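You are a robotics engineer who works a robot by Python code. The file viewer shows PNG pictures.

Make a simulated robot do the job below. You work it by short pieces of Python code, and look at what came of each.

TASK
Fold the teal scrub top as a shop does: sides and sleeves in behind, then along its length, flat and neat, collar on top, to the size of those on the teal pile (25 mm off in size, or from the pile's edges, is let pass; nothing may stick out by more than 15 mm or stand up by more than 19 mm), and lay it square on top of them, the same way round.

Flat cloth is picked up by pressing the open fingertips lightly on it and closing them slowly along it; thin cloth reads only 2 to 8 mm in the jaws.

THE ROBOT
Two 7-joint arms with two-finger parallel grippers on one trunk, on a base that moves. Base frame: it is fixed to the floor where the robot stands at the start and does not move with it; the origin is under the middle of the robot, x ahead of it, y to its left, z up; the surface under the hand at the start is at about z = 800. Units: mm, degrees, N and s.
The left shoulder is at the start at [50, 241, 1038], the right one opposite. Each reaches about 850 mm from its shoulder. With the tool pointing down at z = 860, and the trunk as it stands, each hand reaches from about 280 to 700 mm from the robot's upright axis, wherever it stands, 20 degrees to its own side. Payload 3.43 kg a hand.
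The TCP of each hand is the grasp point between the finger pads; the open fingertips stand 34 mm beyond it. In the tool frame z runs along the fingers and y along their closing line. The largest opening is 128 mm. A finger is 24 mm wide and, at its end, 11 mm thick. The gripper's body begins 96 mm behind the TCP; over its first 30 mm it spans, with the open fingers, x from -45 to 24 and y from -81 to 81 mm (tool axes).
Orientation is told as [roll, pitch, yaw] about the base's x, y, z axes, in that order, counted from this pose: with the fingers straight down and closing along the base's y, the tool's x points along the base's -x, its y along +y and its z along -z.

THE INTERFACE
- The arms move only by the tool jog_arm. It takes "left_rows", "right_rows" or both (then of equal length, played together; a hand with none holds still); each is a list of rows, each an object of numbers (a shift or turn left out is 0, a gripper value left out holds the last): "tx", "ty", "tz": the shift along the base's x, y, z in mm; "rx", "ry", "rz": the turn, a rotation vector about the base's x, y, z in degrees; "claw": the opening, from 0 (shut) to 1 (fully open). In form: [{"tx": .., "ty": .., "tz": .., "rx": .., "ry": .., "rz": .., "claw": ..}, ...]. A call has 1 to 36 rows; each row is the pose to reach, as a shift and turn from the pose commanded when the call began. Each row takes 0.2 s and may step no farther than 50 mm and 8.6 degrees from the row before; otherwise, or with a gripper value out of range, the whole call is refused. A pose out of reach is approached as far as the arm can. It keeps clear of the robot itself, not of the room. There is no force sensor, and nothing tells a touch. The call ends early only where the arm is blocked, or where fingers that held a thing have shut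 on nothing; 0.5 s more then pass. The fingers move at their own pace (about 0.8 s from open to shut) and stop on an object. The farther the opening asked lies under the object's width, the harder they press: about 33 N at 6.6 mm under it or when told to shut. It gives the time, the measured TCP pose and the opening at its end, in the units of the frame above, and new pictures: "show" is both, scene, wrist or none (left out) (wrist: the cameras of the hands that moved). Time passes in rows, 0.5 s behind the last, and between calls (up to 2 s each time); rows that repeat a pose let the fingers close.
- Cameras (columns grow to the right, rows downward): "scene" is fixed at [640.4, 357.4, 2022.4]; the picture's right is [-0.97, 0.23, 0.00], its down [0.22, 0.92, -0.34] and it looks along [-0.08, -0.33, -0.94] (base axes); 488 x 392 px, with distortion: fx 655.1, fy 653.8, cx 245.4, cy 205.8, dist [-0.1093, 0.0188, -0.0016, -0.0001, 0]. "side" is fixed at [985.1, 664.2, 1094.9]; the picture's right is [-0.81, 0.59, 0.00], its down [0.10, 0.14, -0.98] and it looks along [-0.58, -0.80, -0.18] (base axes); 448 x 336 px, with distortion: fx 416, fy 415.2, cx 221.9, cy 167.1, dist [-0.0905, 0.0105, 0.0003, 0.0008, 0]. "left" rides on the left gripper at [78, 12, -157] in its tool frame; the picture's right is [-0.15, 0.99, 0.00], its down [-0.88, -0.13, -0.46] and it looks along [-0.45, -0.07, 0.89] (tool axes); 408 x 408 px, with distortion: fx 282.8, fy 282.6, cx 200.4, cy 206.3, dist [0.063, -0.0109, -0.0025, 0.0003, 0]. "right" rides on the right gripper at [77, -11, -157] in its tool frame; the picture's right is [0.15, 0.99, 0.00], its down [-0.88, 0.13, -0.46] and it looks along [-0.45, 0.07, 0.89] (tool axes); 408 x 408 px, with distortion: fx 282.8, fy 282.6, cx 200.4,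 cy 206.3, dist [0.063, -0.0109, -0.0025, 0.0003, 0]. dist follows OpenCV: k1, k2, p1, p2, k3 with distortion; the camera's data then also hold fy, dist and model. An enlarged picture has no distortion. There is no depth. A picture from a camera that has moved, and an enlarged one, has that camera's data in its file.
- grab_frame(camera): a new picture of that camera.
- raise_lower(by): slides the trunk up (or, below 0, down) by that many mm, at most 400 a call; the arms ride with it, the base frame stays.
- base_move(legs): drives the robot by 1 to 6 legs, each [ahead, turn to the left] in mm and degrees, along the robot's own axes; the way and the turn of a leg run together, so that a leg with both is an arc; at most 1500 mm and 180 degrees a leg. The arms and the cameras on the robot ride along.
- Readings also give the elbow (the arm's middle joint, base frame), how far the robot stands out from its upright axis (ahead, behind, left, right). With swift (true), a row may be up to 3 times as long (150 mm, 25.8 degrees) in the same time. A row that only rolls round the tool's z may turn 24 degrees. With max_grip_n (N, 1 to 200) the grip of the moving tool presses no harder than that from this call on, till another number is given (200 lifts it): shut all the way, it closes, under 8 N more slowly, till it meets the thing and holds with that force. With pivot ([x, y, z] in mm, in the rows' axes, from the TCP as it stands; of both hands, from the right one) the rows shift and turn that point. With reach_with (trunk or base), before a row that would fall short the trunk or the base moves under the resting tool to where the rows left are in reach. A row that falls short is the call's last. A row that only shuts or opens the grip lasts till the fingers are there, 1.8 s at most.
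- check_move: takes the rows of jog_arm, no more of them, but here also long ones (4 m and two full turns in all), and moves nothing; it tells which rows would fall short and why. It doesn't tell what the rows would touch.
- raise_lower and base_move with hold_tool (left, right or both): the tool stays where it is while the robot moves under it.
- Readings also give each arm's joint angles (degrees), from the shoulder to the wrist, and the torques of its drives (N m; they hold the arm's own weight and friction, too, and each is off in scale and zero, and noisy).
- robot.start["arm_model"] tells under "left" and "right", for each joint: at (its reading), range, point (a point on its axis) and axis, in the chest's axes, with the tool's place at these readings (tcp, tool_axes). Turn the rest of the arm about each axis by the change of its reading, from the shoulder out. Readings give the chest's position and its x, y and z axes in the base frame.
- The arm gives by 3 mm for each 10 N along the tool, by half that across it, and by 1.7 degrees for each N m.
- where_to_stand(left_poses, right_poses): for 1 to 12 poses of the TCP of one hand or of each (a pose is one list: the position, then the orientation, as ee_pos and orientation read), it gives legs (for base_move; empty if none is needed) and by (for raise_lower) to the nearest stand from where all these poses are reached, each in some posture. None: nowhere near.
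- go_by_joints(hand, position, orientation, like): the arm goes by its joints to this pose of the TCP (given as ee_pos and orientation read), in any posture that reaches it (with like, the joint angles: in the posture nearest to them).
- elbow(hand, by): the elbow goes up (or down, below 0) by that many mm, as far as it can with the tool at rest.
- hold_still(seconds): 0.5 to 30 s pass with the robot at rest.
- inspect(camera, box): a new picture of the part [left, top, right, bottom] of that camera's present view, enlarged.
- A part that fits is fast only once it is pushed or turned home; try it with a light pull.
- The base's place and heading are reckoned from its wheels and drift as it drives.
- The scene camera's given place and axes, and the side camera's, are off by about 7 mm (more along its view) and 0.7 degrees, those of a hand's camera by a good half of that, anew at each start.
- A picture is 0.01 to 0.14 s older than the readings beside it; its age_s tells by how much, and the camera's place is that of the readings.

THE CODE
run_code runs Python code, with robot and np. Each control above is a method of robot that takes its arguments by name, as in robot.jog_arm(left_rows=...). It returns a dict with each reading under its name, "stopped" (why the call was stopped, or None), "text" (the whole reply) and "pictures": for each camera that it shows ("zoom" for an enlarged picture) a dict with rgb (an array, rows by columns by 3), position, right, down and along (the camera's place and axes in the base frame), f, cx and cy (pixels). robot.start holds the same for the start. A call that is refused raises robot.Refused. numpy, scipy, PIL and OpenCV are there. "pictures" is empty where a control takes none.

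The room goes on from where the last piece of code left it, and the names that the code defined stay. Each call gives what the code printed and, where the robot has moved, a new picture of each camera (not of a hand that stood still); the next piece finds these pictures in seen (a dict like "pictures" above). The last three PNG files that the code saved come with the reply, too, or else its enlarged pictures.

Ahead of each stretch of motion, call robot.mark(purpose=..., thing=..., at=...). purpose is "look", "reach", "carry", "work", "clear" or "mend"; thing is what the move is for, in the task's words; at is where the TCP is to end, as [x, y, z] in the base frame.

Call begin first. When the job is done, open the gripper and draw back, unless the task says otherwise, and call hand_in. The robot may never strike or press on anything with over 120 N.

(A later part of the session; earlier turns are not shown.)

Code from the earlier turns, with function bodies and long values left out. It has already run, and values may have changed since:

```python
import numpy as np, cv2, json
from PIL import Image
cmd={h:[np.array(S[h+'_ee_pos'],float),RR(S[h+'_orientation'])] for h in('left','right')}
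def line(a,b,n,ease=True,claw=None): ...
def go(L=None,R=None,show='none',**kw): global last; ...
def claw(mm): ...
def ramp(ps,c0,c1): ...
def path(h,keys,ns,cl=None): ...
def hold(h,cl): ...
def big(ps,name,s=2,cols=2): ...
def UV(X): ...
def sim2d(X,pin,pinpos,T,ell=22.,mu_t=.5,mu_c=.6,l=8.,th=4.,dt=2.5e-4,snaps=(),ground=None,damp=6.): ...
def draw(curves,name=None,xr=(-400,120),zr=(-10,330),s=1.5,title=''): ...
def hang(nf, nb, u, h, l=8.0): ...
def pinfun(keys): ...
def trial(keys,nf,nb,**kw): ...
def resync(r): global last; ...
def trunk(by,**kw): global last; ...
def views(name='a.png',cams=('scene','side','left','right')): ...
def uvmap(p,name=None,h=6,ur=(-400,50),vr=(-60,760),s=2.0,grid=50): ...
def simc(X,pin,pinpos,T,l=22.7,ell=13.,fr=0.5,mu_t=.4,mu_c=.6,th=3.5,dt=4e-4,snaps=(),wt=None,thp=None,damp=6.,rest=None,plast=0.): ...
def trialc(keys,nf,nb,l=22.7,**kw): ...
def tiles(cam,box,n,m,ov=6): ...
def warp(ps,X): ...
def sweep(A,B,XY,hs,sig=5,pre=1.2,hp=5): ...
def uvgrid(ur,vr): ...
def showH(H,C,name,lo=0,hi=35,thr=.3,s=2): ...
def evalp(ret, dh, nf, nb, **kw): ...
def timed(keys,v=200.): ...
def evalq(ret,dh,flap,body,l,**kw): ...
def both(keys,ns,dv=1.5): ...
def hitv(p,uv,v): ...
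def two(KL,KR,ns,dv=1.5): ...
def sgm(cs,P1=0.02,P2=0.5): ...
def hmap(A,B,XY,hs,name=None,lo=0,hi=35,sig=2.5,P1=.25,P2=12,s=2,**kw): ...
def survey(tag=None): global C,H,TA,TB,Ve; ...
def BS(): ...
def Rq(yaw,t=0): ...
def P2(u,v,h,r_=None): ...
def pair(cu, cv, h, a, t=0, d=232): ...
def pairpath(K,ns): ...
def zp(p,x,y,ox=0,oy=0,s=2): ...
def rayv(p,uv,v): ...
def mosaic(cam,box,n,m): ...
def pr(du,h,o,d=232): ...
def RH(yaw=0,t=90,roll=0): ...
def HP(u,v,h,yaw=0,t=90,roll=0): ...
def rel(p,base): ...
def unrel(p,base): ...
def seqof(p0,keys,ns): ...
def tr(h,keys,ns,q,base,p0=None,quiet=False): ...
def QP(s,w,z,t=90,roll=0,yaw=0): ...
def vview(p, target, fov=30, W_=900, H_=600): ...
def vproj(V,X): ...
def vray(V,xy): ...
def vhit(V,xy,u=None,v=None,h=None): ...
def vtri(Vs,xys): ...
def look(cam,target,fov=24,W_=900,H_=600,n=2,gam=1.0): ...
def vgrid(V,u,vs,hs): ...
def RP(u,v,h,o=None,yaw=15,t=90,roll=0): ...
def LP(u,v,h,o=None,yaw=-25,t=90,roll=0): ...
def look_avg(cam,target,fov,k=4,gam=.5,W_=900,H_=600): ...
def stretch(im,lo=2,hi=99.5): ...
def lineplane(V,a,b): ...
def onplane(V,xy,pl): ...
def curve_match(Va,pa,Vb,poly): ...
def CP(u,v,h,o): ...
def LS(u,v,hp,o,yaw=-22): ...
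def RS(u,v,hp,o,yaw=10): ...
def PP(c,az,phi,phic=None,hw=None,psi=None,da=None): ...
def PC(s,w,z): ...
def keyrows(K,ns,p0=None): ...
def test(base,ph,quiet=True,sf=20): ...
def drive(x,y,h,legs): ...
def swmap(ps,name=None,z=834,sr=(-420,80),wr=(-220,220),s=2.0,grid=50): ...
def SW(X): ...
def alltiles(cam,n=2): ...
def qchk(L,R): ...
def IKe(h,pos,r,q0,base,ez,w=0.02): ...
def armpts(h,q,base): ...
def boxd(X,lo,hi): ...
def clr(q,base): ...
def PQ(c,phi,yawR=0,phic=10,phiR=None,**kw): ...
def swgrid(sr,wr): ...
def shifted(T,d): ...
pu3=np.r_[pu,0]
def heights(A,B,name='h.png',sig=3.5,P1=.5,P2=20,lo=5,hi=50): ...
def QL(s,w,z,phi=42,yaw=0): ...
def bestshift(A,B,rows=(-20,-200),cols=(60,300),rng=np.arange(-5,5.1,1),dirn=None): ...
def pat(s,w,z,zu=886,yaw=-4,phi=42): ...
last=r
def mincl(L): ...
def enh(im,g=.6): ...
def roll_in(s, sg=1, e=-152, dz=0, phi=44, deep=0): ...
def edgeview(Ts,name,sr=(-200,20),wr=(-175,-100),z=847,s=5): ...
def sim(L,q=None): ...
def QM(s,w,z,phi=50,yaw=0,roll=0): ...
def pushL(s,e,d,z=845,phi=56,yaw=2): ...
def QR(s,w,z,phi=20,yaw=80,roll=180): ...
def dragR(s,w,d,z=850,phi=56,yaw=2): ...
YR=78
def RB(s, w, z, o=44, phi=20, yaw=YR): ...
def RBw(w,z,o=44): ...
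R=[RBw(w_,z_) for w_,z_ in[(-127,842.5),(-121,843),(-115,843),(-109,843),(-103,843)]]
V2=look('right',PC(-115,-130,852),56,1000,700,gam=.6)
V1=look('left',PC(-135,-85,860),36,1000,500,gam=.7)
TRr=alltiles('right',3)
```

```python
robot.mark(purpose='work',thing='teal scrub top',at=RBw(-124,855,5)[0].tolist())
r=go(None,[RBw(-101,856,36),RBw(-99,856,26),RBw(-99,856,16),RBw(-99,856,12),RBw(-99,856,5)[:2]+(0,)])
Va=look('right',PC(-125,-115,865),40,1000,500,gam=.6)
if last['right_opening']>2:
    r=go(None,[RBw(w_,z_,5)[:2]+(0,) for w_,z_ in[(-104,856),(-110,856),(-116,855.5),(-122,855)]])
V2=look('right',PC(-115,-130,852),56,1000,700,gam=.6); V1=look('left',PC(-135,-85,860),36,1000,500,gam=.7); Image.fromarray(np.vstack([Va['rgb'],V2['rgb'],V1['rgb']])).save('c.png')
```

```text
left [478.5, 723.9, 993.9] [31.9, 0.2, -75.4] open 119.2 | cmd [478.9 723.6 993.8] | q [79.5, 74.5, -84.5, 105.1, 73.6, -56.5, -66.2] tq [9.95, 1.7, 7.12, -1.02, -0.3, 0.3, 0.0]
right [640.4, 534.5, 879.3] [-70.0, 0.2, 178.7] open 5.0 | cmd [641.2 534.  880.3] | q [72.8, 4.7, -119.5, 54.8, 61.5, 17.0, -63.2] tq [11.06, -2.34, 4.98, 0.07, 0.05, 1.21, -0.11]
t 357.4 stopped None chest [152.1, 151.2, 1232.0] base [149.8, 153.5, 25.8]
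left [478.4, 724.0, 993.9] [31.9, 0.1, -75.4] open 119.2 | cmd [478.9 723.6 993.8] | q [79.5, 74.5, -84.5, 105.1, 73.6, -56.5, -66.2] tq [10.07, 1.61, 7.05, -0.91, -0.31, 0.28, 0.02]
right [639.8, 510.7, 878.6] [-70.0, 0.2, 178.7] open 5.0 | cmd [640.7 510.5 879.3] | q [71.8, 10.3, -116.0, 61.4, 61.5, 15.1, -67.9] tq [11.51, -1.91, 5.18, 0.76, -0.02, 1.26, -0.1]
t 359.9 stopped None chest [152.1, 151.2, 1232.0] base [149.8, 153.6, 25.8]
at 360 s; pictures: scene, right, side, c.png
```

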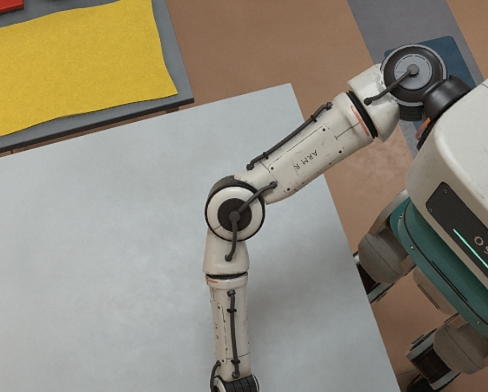

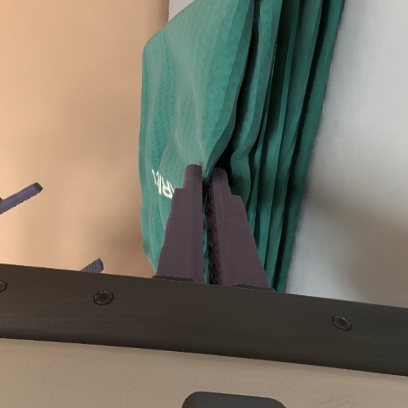

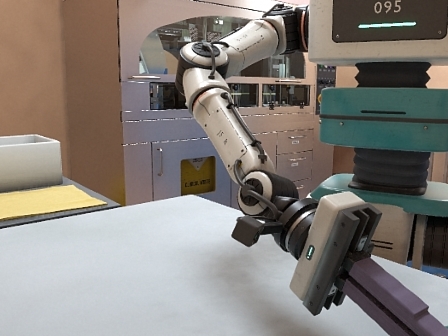

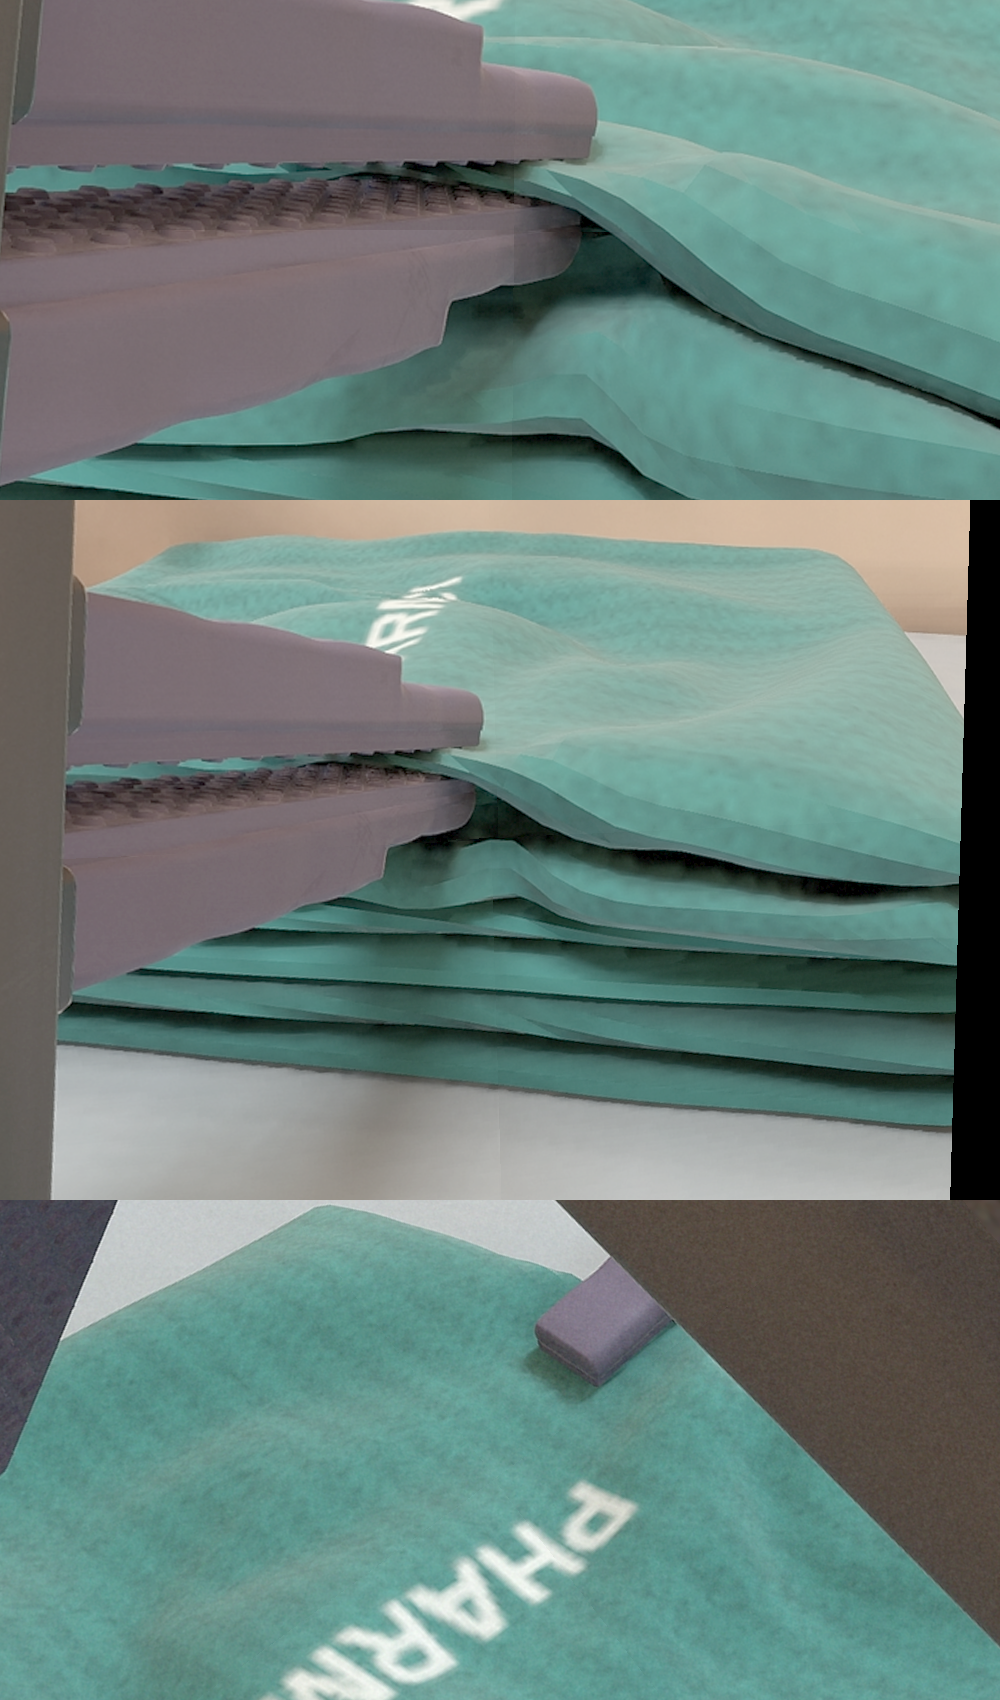

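```python
go(None,[RBw(-125,854.5,5)[:2]+(0,),RBw(-125,854,5)[:2]+(0,),RBw(-125,854,16)])
rv=PQ(PC(-215,-30,1050),66,6,10)[1]
a=RBw(-125,854,16)
P_=[RBw(-133,853,16),RBw(-146,853,16),RBw(-165,856,16)]
P2=seqof(P_[-1][:2],[RB(-150,-215,925,16,36,60)[:2],rv],[5,9])
R=P_+[p[:2]+(claw(min(120,16+12*i)),) for i,p in enumerate(P2)]
aa=[a]+R; print(max(np.degrees((aa[i+1][1]*aa[i][1].inv()).magnitude()) for i in range(len(R))))
t=qchk(None,R); print(t)
robot.mark(purpose='clear',thing='teal scrub top',at=R[-1][0].tolist())
if t.startswith('every'): r=go(None,R)
TL=alltiles('left',3); TRr=alltiles('right',3)
print(SW(TL[0]['position']),SW(TRr[0]['position']))
Image.fromarray(np.hstack([swmap(TL,z=850,sr=(-380,40)),swmap(TRr,z=850,sr=(-380,40))])).save('c.png')
d,sc=bestshift(TL,TRr,rows=(-60,-240),cols=(60,290),rng=np.arange(-6,3,1.)); print(d,sc)
H2,C2=heights(TL,shifted(TRr,d*pu3),'h.png')
```

```text
left [478.5, 723.9, 993.9] [31.9, 0.2, -75.4] open 119.2 | cmd [478.9 723.6 993.8] | q [79.5, 74.5, -84.5, 105.1, 73.6, -56.5, -66.2] tq [9.83, 1.37, 6.96, -0.97, -0.27, 0.28, -0.02]
right [640.2, 510.0, 882.2] [-70.0, 0.2, 178.7] open 15.8 | cmd [640.7 509.3 883.5] | q [72.1, 10.8, -115.6, 62.2, 61.4, 14.5, -68.0] tq [10.82, -0.62, 4.91, 1.03, 0.05, 1.27, -0.08]
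t 361.3 stopped None chest [152.1, 151.2, 1232.0] base [149.8, 153.5, 25.8]
5.963160171209302
every row is in reach
left [478.6, 723.8, 994.0] [31.9, 0.2, -75.4] open 119.2 | cmd [478.9 723.6 993.8] | q [79.5, 74.5, -84.5, 105.1, 73.6, -56.5, -66.2] tq [9.57, 2.06, 7.2, -1.01, -0.28, 0.28, -0.01]
right [562.1, 483.2, 1077.5] [-24.9, -14.7, 113.5] open 119.9 | cmd [ 562.7  482.9 1078.6] | q [69.4, -8.7, -56.0, 83.5, 38.8, -101.7, -15.7] tq [10.13, -2.79, 5.12, 2.98, -0.47, 0.48, -0.11]
t 365.4 stopped None chest [152.2, 151.2, 1232.0] base [149.8, 153.5, 25.8]
[-336.85925062  162.84002806 1133.9       ] [-250.04420716 -282.01338401 1199.7       ]
-2.0 [0.58 0.58 0.6  0.64 0.68 0.67 0.63 0.59 0.58]
        140  120  100   80   60   40   20    0  -20  -40  -60  -80 -100 -120 -140
   -5    25   37    9    8   33   10    .   13    .   24   19   23   23   22   22
  -25    24   16   16   15   17   21   23    .   18   22   27   29   29   22    .
  -45    22   38    6   16   26    6   10   16   15   17   16   29   28   22   33
  -65    23   32   26   26   28   28   21   16   16   25   26   26   27   23   35
  -85    23   33   27   29   32   28   29   15   25   28   19   25   29   17   37
 -105    22   32   29   32   32   21   18   18   23   29   27   27   31   20   40
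 -125    24   33   30   33   30   19   19   20    .   28   26   27   33   20   42
 -145    26   33   31   32   27   19   31   34   31   30   27   25   33   20   44
 -165    26   31   29   27   25   20   32   33   28   27   24   28    .   10   42
 -185    24   31   27   22   24   28   29   32   25   25   25   25   28   10   35
 -205    22   29   24   22   25   22   29   30   24   27   28   30   28   26   28
 -225    22   29   24   24   26   19   22   21   21   22   21   22    2    1   21
 -245    22   29   23   24   24   16   15   15   16   18   20   20   24   11   14
 -265    21   24   21   22   23   15    9    9   17    .   19   20   22    1    4
 -285    12   19   19   12    8    .    .    9    .    4   13    .    7    3    .
 -305    30   20   18   17   18   24    6    6    2    .   18    7   10    .    .
 -325     .    7   23   17   17    .    .   19   12   40    5    .    .    .    .
at 365 s; pictures: scene, right, side, c.png, h.png
```

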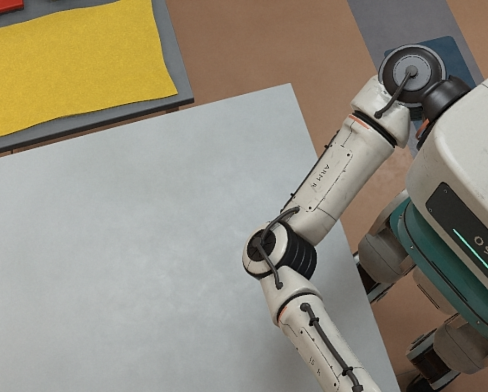

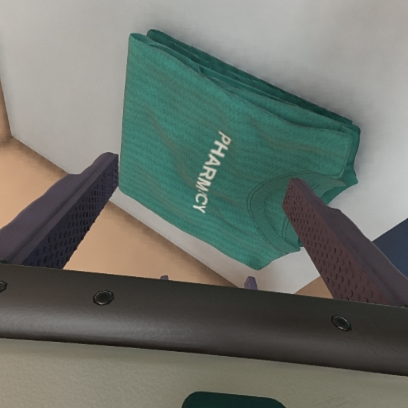

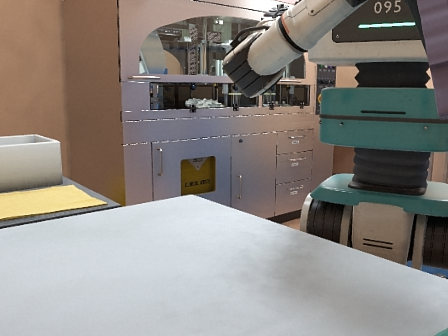

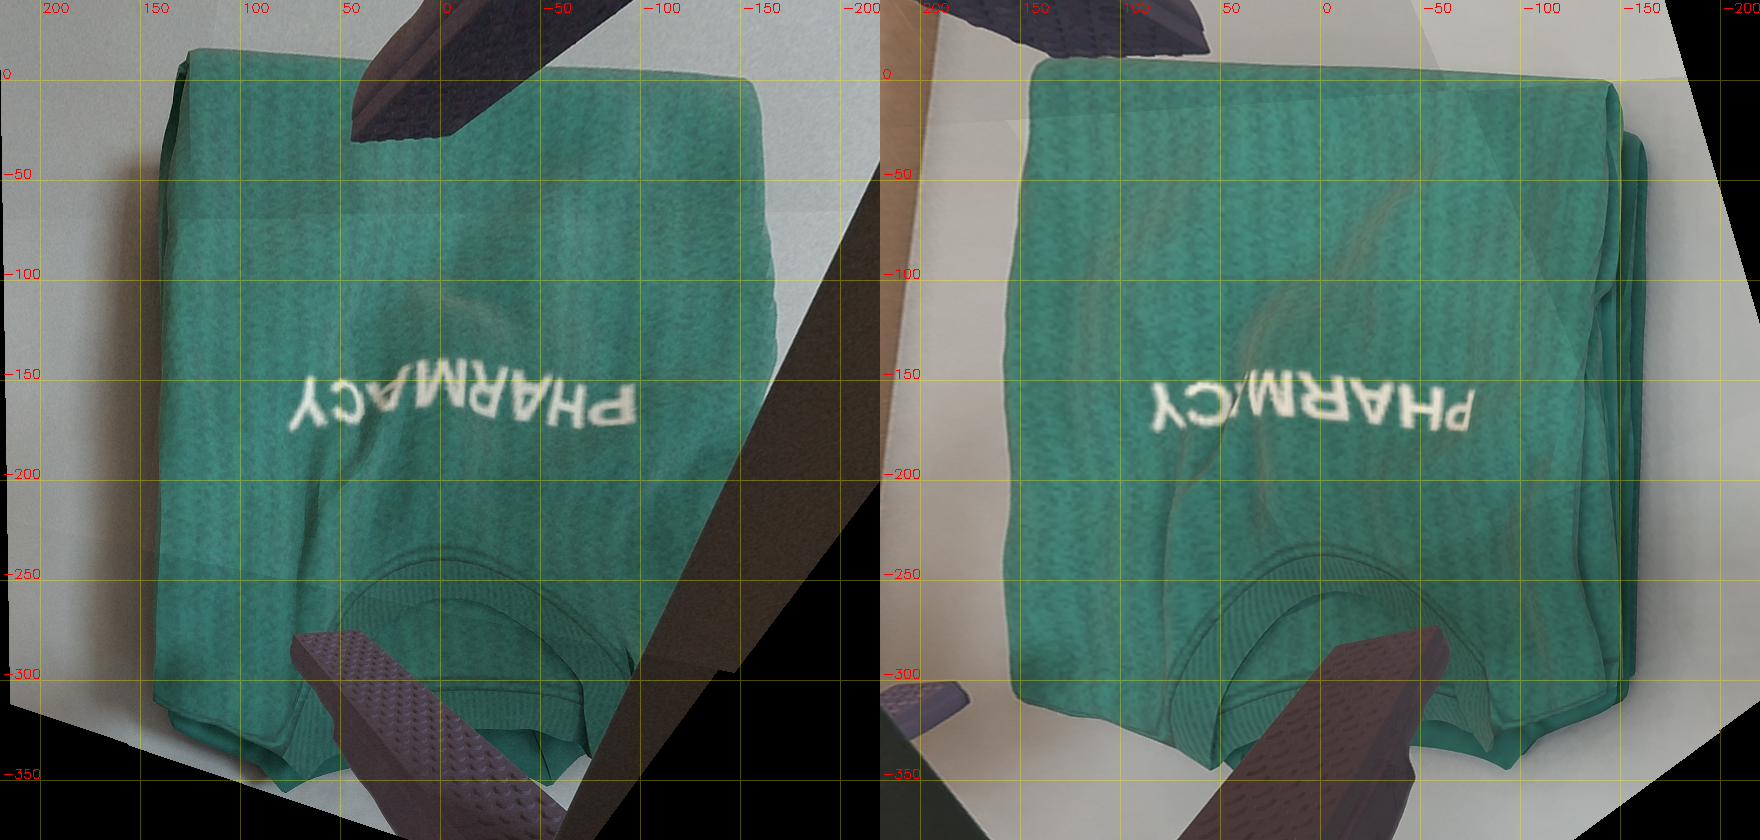

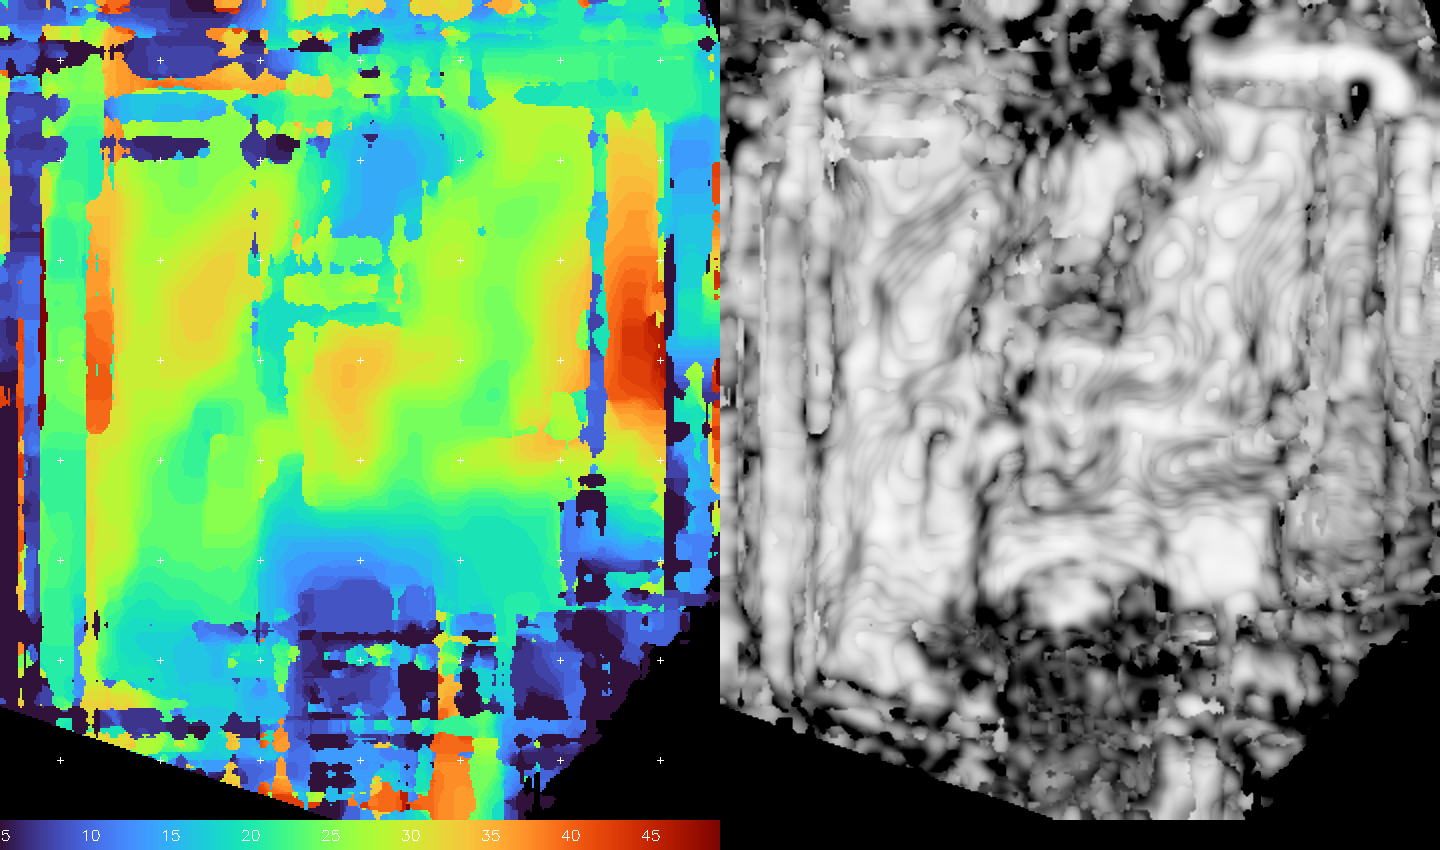

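```python
TLe,TRe=TL,TRr
def QN(s,w,z,phi=56,yaw=14,roll=180): return QP(s,w,z,90-phi,roll,yaw)
L=ramp(line(tuple(cmd['left']),QM(-150,82,925,56,4),6),claw(100),0.); R=ramp(line(tuple(cmd['right']),QN(-150,-105,930),6),claw(100),0.)
t=qchk(L+[QM(-110,75,853,56,4)],R+[QN(-130,-132,853)]); print(t,sim(L))
robot.mark(purpose='reach',thing='teal scrub top',at=QN(-130,-132,853)[0].tolist())
if t.startswith('every'): r=go(L,R)
TL=alltiles('left',3); TRr=alltiles('right',3)
print(SW(TL[0]['position']),SW(TRr[0]['position']))
edgeview([TRr],'b.png',sr=(-330,20),wr=(-180,-80),z=850,s=3)
d,sc=bestshift(TRe,TRr,rows=(-20,-110),cols=(200,310),rng=np.arange(-3,3.1,1.)); print(d,sc)
H2,C2=heights(TRe,TRr,'h.png')
```

```text
right hand would fall short: row 6, 7 (row 6: the arm would meet the robot's body; short by 17.0 mm and 2.0 de (np.float64(0.0), 148, np.float64(4.0), [77, 58, -86, 87, 70, -50, -66], -66, 76)
[-336.85925062  162.84002806 1133.9       ] [-250.04420716 -282.01338401 1199.7       ]
0.0 [0.77 0.86 0.96 1.   0.95 0.86 0.77]
        140  120  100   80   60   40   20    0  -20  -40  -60  -80 -100 -120 -140
   -5    28   41    0    0   28   28   28    0    0    0    0    0    2   24    0
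  -25    30   45    0   11   15   50   52   11    8    1   13    0    2   20    0
  -45    31   45    0    4   37   39   45    4    0    1    7    0    2   20    0
  -65    32   43    0    2    2   38   38    4    0    1    7    0    2   20    0
  -85    28   45    0    7    8    7   36    4    8    1   10    0    2   20    0
 -105    28   45    1   12    8   45   45   11    8    1   10    1    2   13    0
 -125    28   45    0   11   10   11   53   11   13    5   10    0    2   13    0
 -145    28   46    0   12    8   12   53    4    8    1   10    0    2   13    0
 -165    29   46    0    9    8   12   54    4    8    1   10    0    2   13    0
 -185    29   46    0   12   14   12   56    4    8    1   13    0    2   20    0
 -205    29   46    0   12   12   53   53    4   13    1   13    0    4   13    0
 -225    28   47    0   12   15   12   53   11   13    1   13    0    2   20    0
 -245    30   48    0   11   15   11   57   11   13    1   13    0    2   20    0
 -265    22   44   59   11    8   11   59   11    8    1   10    0    4   13    0
 -285    29   45   59   15   15   54   59    4    6    6   15    1    4   20    0
 -305    29   46   59   17   35   51   58   17   13    5   13    2    2   20    0
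 -325    28   44    1    1   37   39   48    3    0    1    1    1    2   20    0
at 365 s; pictures: scene, side, b.png, h.png
```

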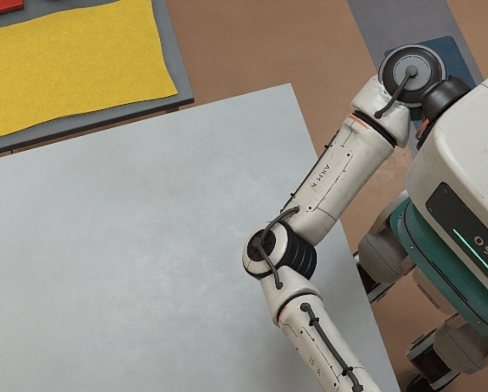

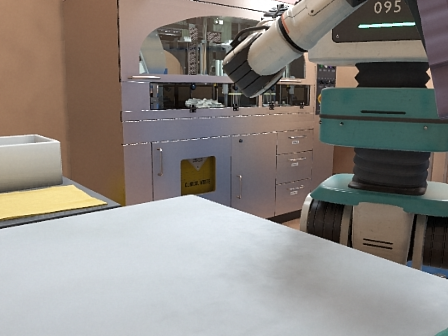

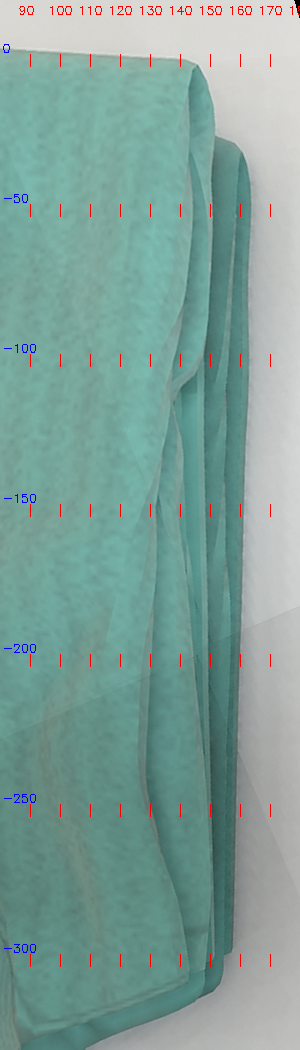

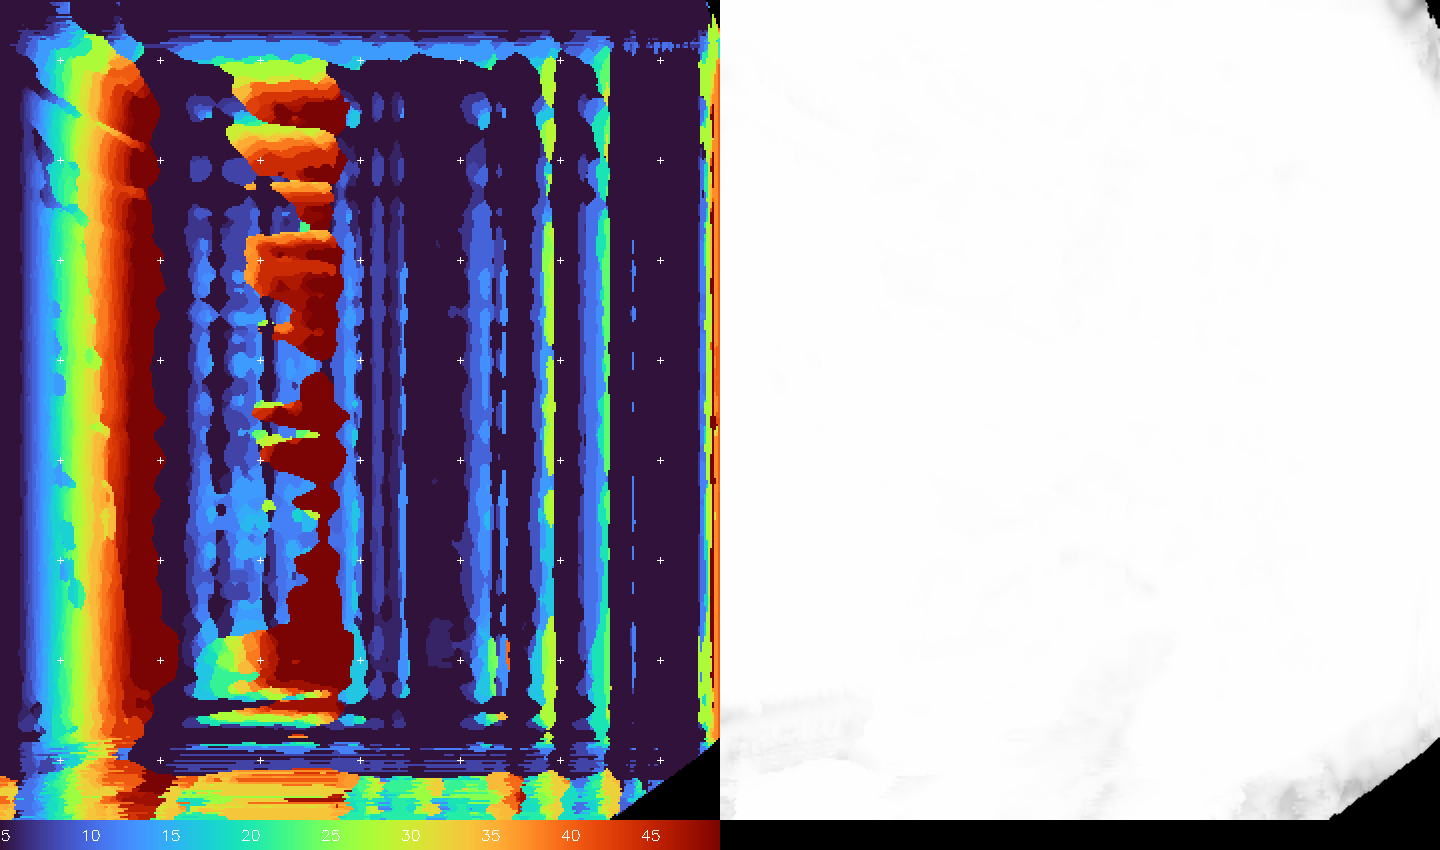

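```python
for yw in(30,40,50):
    R=ramp(line(tuple(cmd['right']),QN(-150,-125,930,54,yw),7),claw(100),0.); L=ramp(line(tuple(cmd['left']),QM(-150,82,925,56,4),7),claw(100),0.)
    t=qchk(L+[QM(-110,75,853,56,4)]*3,R+[QN(-105,-132,853,54,yw),QN(-150,-130,853,54,yw),QN(-200,-95,853,54,yw)]); print(yw,t)
    if t.startswith('every'): break
YN=yw
robot.mark(purpose='reach',thing='teal scrub top',at=QN(-130,-132,853,54,YN)[0].tolist())
if t.startswith('every'):
    r=go(L,R)
    TL=alltiles('left',3); TRr=alltiles('right',3)
    print(SW(TL[0]['position']),SW(TRr[0]['position']))
    edgeview([TRr],'b.png',sr=(-330,20),wr=(-180,-80),z=850,s=3)
    d,sc=bestshift(TRe,TRr,rows=(-20,-110),cols=(200,310),rng=np.arange(-3,3.1,1.)); print(d,sc)
    H2,C2=heights(TRe,TRr,'h.png')
```

```text
30 every row is in reach
left [567.6, 730.7, 953.2] [33.9, 0.0, -75.2] open 0.0 | cmd [568.2 730.2 953.2] | q [77.3, 58.3, -86.9, 86.8, 70.7, -50.1, -66.4] tq [12.89, 2.21, 6.89, -0.31, -0.37, 0.39, 0.04]
right [609.6, 518.9, 956.0] [-36.1, 0.1, 130.9] open 0.0 | cmd [609.9 518.6 957.5] | q [64.4, -8.2, -72.2, 70.2, 28.5, -79.3, -33.6] tq [10.67, -4.61, 4.83, 3.71, -0.74, 0.31, -0.06]
t 367.4 stopped None chest [152.1, 151.2, 1232.3] base [149.8, 153.5, 25.8]
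[-252.9481255  152.8874866 1090.2      ] [-200.27408395 -242.66996226 1089.        ]
0.0 [0.69 0.79 0.9  0.96 0.92 0.81 0.71]
        140  120  100   80   60   40   20    0  -20  -40  -60  -80 -100 -120 -140
   -5    38   36    .    .    .   28   28   27   26   27   27   27   27   27   27
  -25    41   36   33   32   32   31   29   28   27   28   32   34   34   34   34
  -45    41   35   33   31   31   31   28   25   24   27   31   35   35   41   41
  -65    32   35   33   31   32   32   28   25   24   27   33   35   34   39   39
  -85    44   36   33   33   35   32   26   24   24   32   34   35   34   41   43
 -105    34   36   34   35   35   29   25   25   28   33   34   37   36   42   43
 -125    34   35   34   36   35   29   27   33   36    .    .    .   35   41   49
 -145    34   32   34   34   33   31    .   32    .    .   41    .   32   41   45
 -165    33   33    .   30   31   31    .   34   32    .   38    .   35   40   42
 -185    40   45   49   39    .   41   39    .    .   51   41   25   36   43   44
 -205    20   39   47    .   37   19   21    .    .   46    .   25   32   38   42
 -225    44   38   41   36    .   22    .   26    .   59   22   24   28   34   38
 -245    17    .    .   39   45   18    .   26   12   24   21   21   27   33   30
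 -265     .   20    .   21    .    .   10    .   14   53   33   17   23   30   28
 -285     .    .    .    3    .    8    8   22    7    .    .    .   12   12   26
 -305     .    .    .    .    .    .    2   17    .    .   33   10   19    .   26
 -325     .    .    .    .    .    .    .    .    .    2    0    .   11   32    .
at 367 s; pictures: scene, right, left, side, b.png, h.png
```

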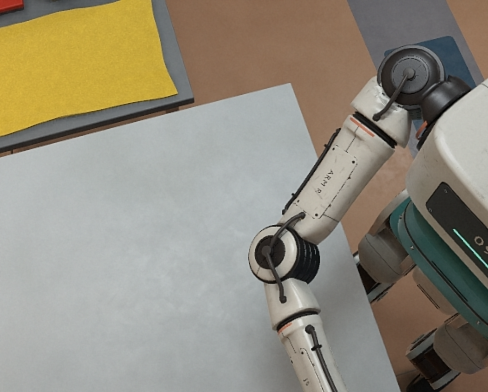

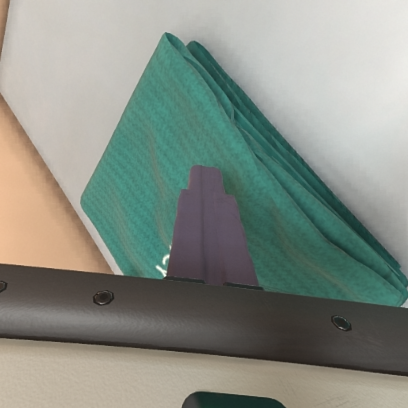

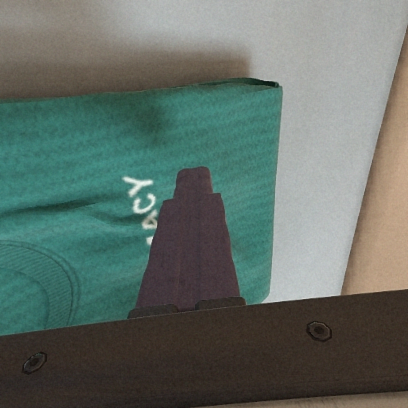

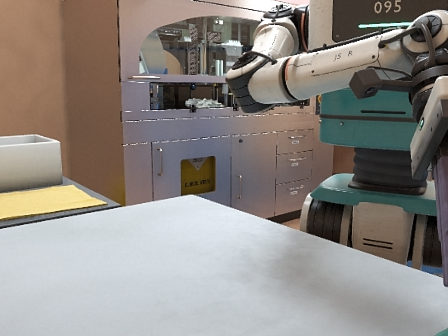

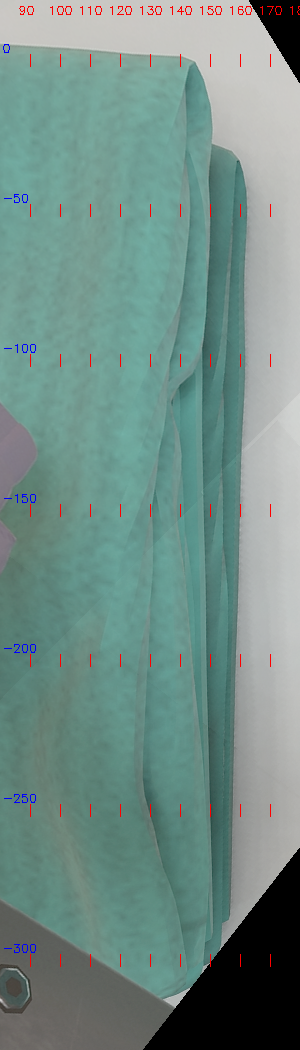

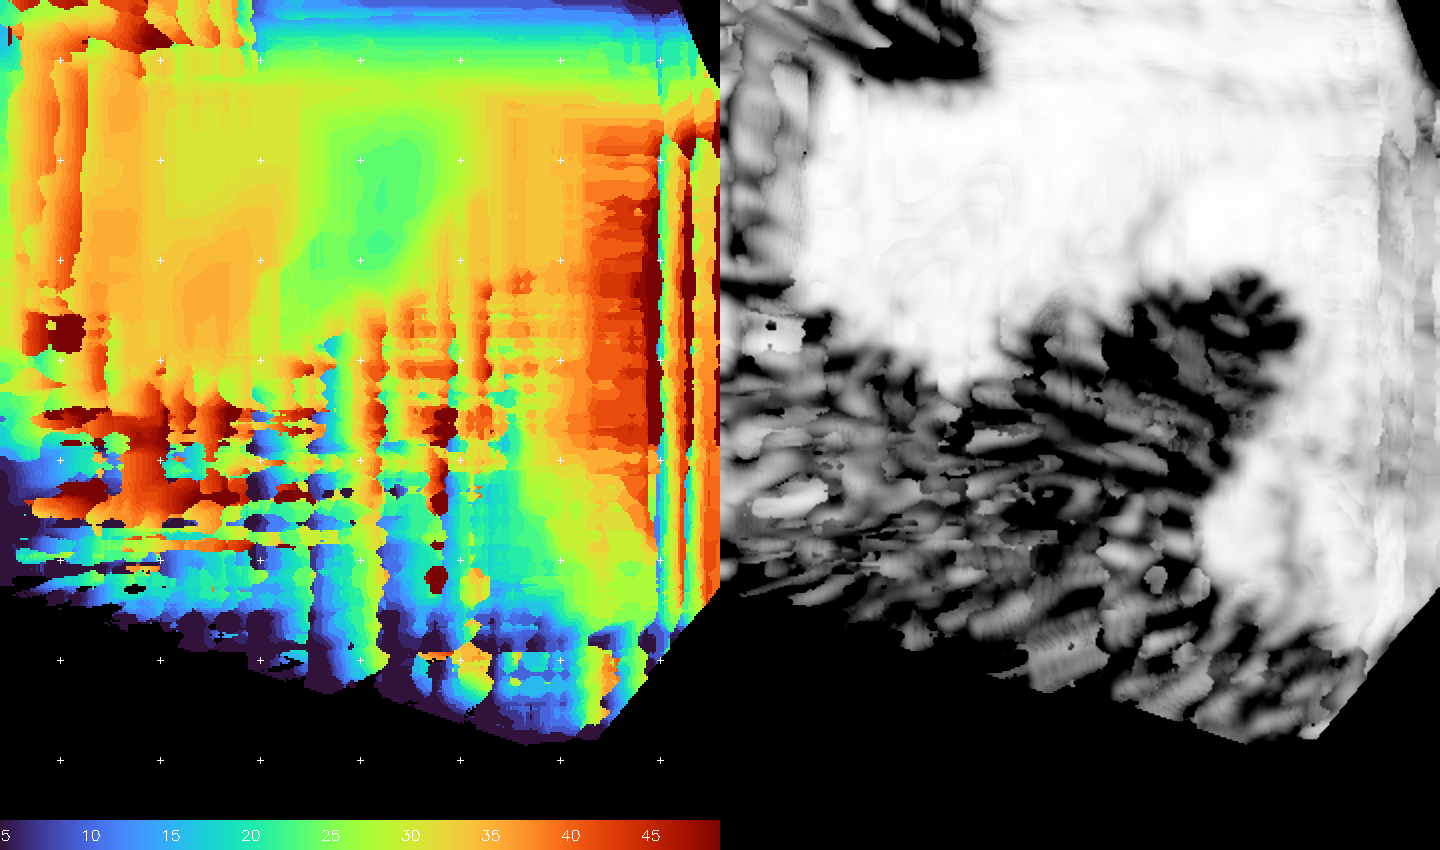

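```python
def patN(s,w,z=854.5): return [QN(s,w-3,886,54,YN),QN(s,w-1,z+6,54,YN),QN(s,w+1,z,54,YN),QN(s,w+1,z,54,YN),QN(s,w+1,884,54,YN)]
def patM(s,w,z=853.5,yaw=4): return [QM(s,w,886,56,yaw),QM(s,w,z+6,56,yaw),QM(s,w,z,56,yaw),QM(s,w,z,56,yaw),QM(s,w,884,56,yaw)]
n5=[2,2,1,1,2]
rv2=QN(-200,-175,1030,64,24)
R=seqof(tuple(cmd['right']),patN(-88,-120)+patN(-140,-119)+patN(-190,-104)+[rv2],n5*3+[6])
L=seqof(tuple(cmd['left']),patM(-106,76)+[QM(-125,60,900,56,4)]*2,n5+[3,len(R)-11-3])
L+=seqof(L[-1],patM(-140,6,855)+patM(-178,10,855)+[QM(-250,92,990,62,4)],[3,2,1,1,2]+n5+[6])
R+= [R[-1]]*(len(L)-len(R))
R=[p[:2]+(0.,) for p in R]; L=[p[:2]+(0.,) for p in L]
for i in range(27,len(R)): R[i]=R[i][:2]+(claw(min(120,30*(i-26))),)
for i in range(len(L)-4,len(L)): L[i]=L[i][:2]+(claw(30*(i-len(L)+5)),)
print(len(L),len(R),sim(L))
t1=qchk(L[:27],R[:27]); t2=qchk(L[24:],R[24:]); print(t1,t2)
```

```text
50 50 (np.float64(0.0), 136, np.float64(7.0), [83, 74, -83, 104, 78, -65, -68], -69, 69)
every row is in reach every row is in reach
at 367 s; pictures: scene, side
```

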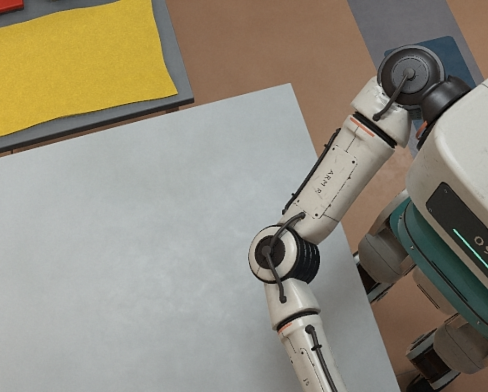

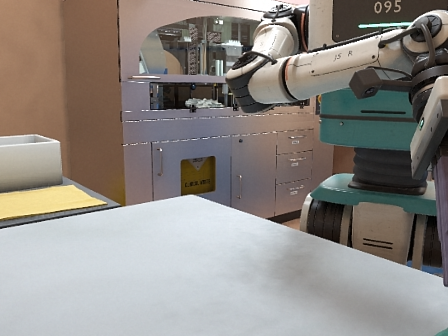

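```python
robot.mark(purpose='work',thing='teal scrub top',at=QN(-190,-103,854.5,54,YN)[0].tolist())
r=go(L[:30],R[:30])
if not r['stopped']:
    robot.mark(purpose='work',thing='teal scrub top',at=QM(-178,10,855,56,4)[0].tolist())
    r=go(L[30:44],None)
    robot.mark(purpose='clear',thing='teal scrub top',at=L[-1][0].tolist())
    r=go(L[44:],None)
TL=alltiles('left',3); TRr=alltiles('right',3); TLf,TRf=TL,TRr
print(SW(TL[0]['position']),SW(TRr[0]['position']))
Image.fromarray(np.hstack([swmap(TL,z=850,sr=(-380,40)),swmap(TRr,z=850,sr=(-380,40))])).save('c.png')
d,sc=bestshift(TL,TRr,rows=(-60,-240),cols=(60,290),rng=np.arange(-6,3,1.)); print(d,sc)
H2,C2=heights(TL,shifted(TRr,d*pu3),'h.png')
```

```text
left [591.5, 657.3, 914.1] [33.9, 0.0, -75.2] open 0.0 | cmd [592.2 657.4 914.2] | q [73.8, 51.2, -89.3, 91.4, 57.9, -50.5, -49.8] tq [13.51, 1.28, 7.12, -0.73, -0.37, 0.18, -0.05]
right [572.1, 464.4, 1059.7] [-26.1, 0.1, 124.6] open 90.4 | cmd [ 573.   464.8 1060.6] | q [73.2, -7.7, -63.0, 81.3, 41.5, -104.3, -28.0] tq [10.42, -3.24, 5.24, 2.81, -0.57, 0.1, -0.1]
t 373.9 stopped None chest [152.1, 151.3, 1231.8] base [149.8, 153.5, 25.8]
left [552.8, 654.5, 912.4] [33.8, 0.0, -75.2] open 0.0 | cmd [554.1 654.3 912.2] | q [72.4, 57.8, -89.6, 99.9, 55.1, -50.4, -46.8] tq [12.1, 2.19, 6.9, -0.04, -0.35, 0.19, -0.07]
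right [571.9, 464.8, 1059.5] [-26.2, 0.1, 124.6] open 90.4 | cmd [ 573.   464.8 1060.6] | q [73.1, -7.8, -63.0, 81.2, 41.4, -104.2, -28.1] tq [10.06, -3.07, 4.85, 2.9, -0.65, 0.2, -0.09]
t 377.0 stopped None chest [152.1, 151.1, 1232.3] base [149.8, 153.5, 25.8]
left [470.3, 722.1, 1020.1] [27.8, 0.1, -75.3] open 119.5 | cmd [ 471.1  722.3 1020. ] | q [83.1, 73.7, -82.4, 104.2, 78.4, -65.4, -68.4] tq [9.77, 0.79, 6.99, -1.48, -0.36, 0.18, 0.05]
right [572.1, 464.8, 1059.4] [-26.1, 0.1, 124.6] open 90.4 | cmd [ 573.   464.8 1060.6] | q [73.1, -7.8, -63.0, 81.2, 41.4, -104.2, -28.1] tq [10.36, -3.23, 5.08, 2.82, -0.62, 0.11, -0.09]
t 378.6 stopped None chest [152.2, 151.2, 1232.3] base [149.8, 153.5, 25.8]
[-335.19966481  163.54414093 1164.8       ] [-236.64840999 -274.67290595 1204.9       ]
-3.0 [0.56 0.57 0.6  0.63 0.63 0.59 0.56 0.55 0.54]
        140  120  100   80   60   40   20    0  -20  -40  -60  -80 -100 -120 -140
   -5    23   25   26   27    .   23   23    .   12    .   14   23   23   22   21
  -25    52   48    .   27   40    .   38   31   18    .   26   29   28   29   23
  -45     .   25    .   38    .   29   38   29    .   29   31   29   26   28   32
  -65    18   42   30   37    .   29   33    .    .   25   27   25   25   28   32
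  -85     .    .   25   32   27    .   30   22   17   29   18   24   24   27   32
 -105    18    9   27   30   25   20   26   25   25   30   27   27   28   27   32
 -125     3   32   28   30   24   18   28   27   26   29   29   32   31   30   32
 -145    27   30   29   31   26   18   29   29   26   31   30   32   31   29   32
 -165    25   29   28   26   25   20   29   30   25   29   25   31   30   33   24
 -185     .   30   26   22   24   26   26   29   23   27   23   30   30   33   24
 -205    15   33   24   22   25   21   25   28   23   27   23   25   24   22   26
 -225     .    3   24   24   26   17   20   20   20   24   20   21   22   22   26
 -245    15   45   25   24   24   16   13   15   16   21   20   20    .    .   19
 -265    13    .    .   30   22   14   10    9   14   15   21   20   22   21   22
 -285     9   48    .   19    7   15    9    9    9   11   17   21   16   19   22
 -305    21   19   11   10    7    5    .   11   11   13   15    7   12   17    .
 -325     .   44   20    8   11    3    3    .    8    9    6    4    .    6    6
at 379 s; pictures: scene, right, left, side, c.png, h.png
```

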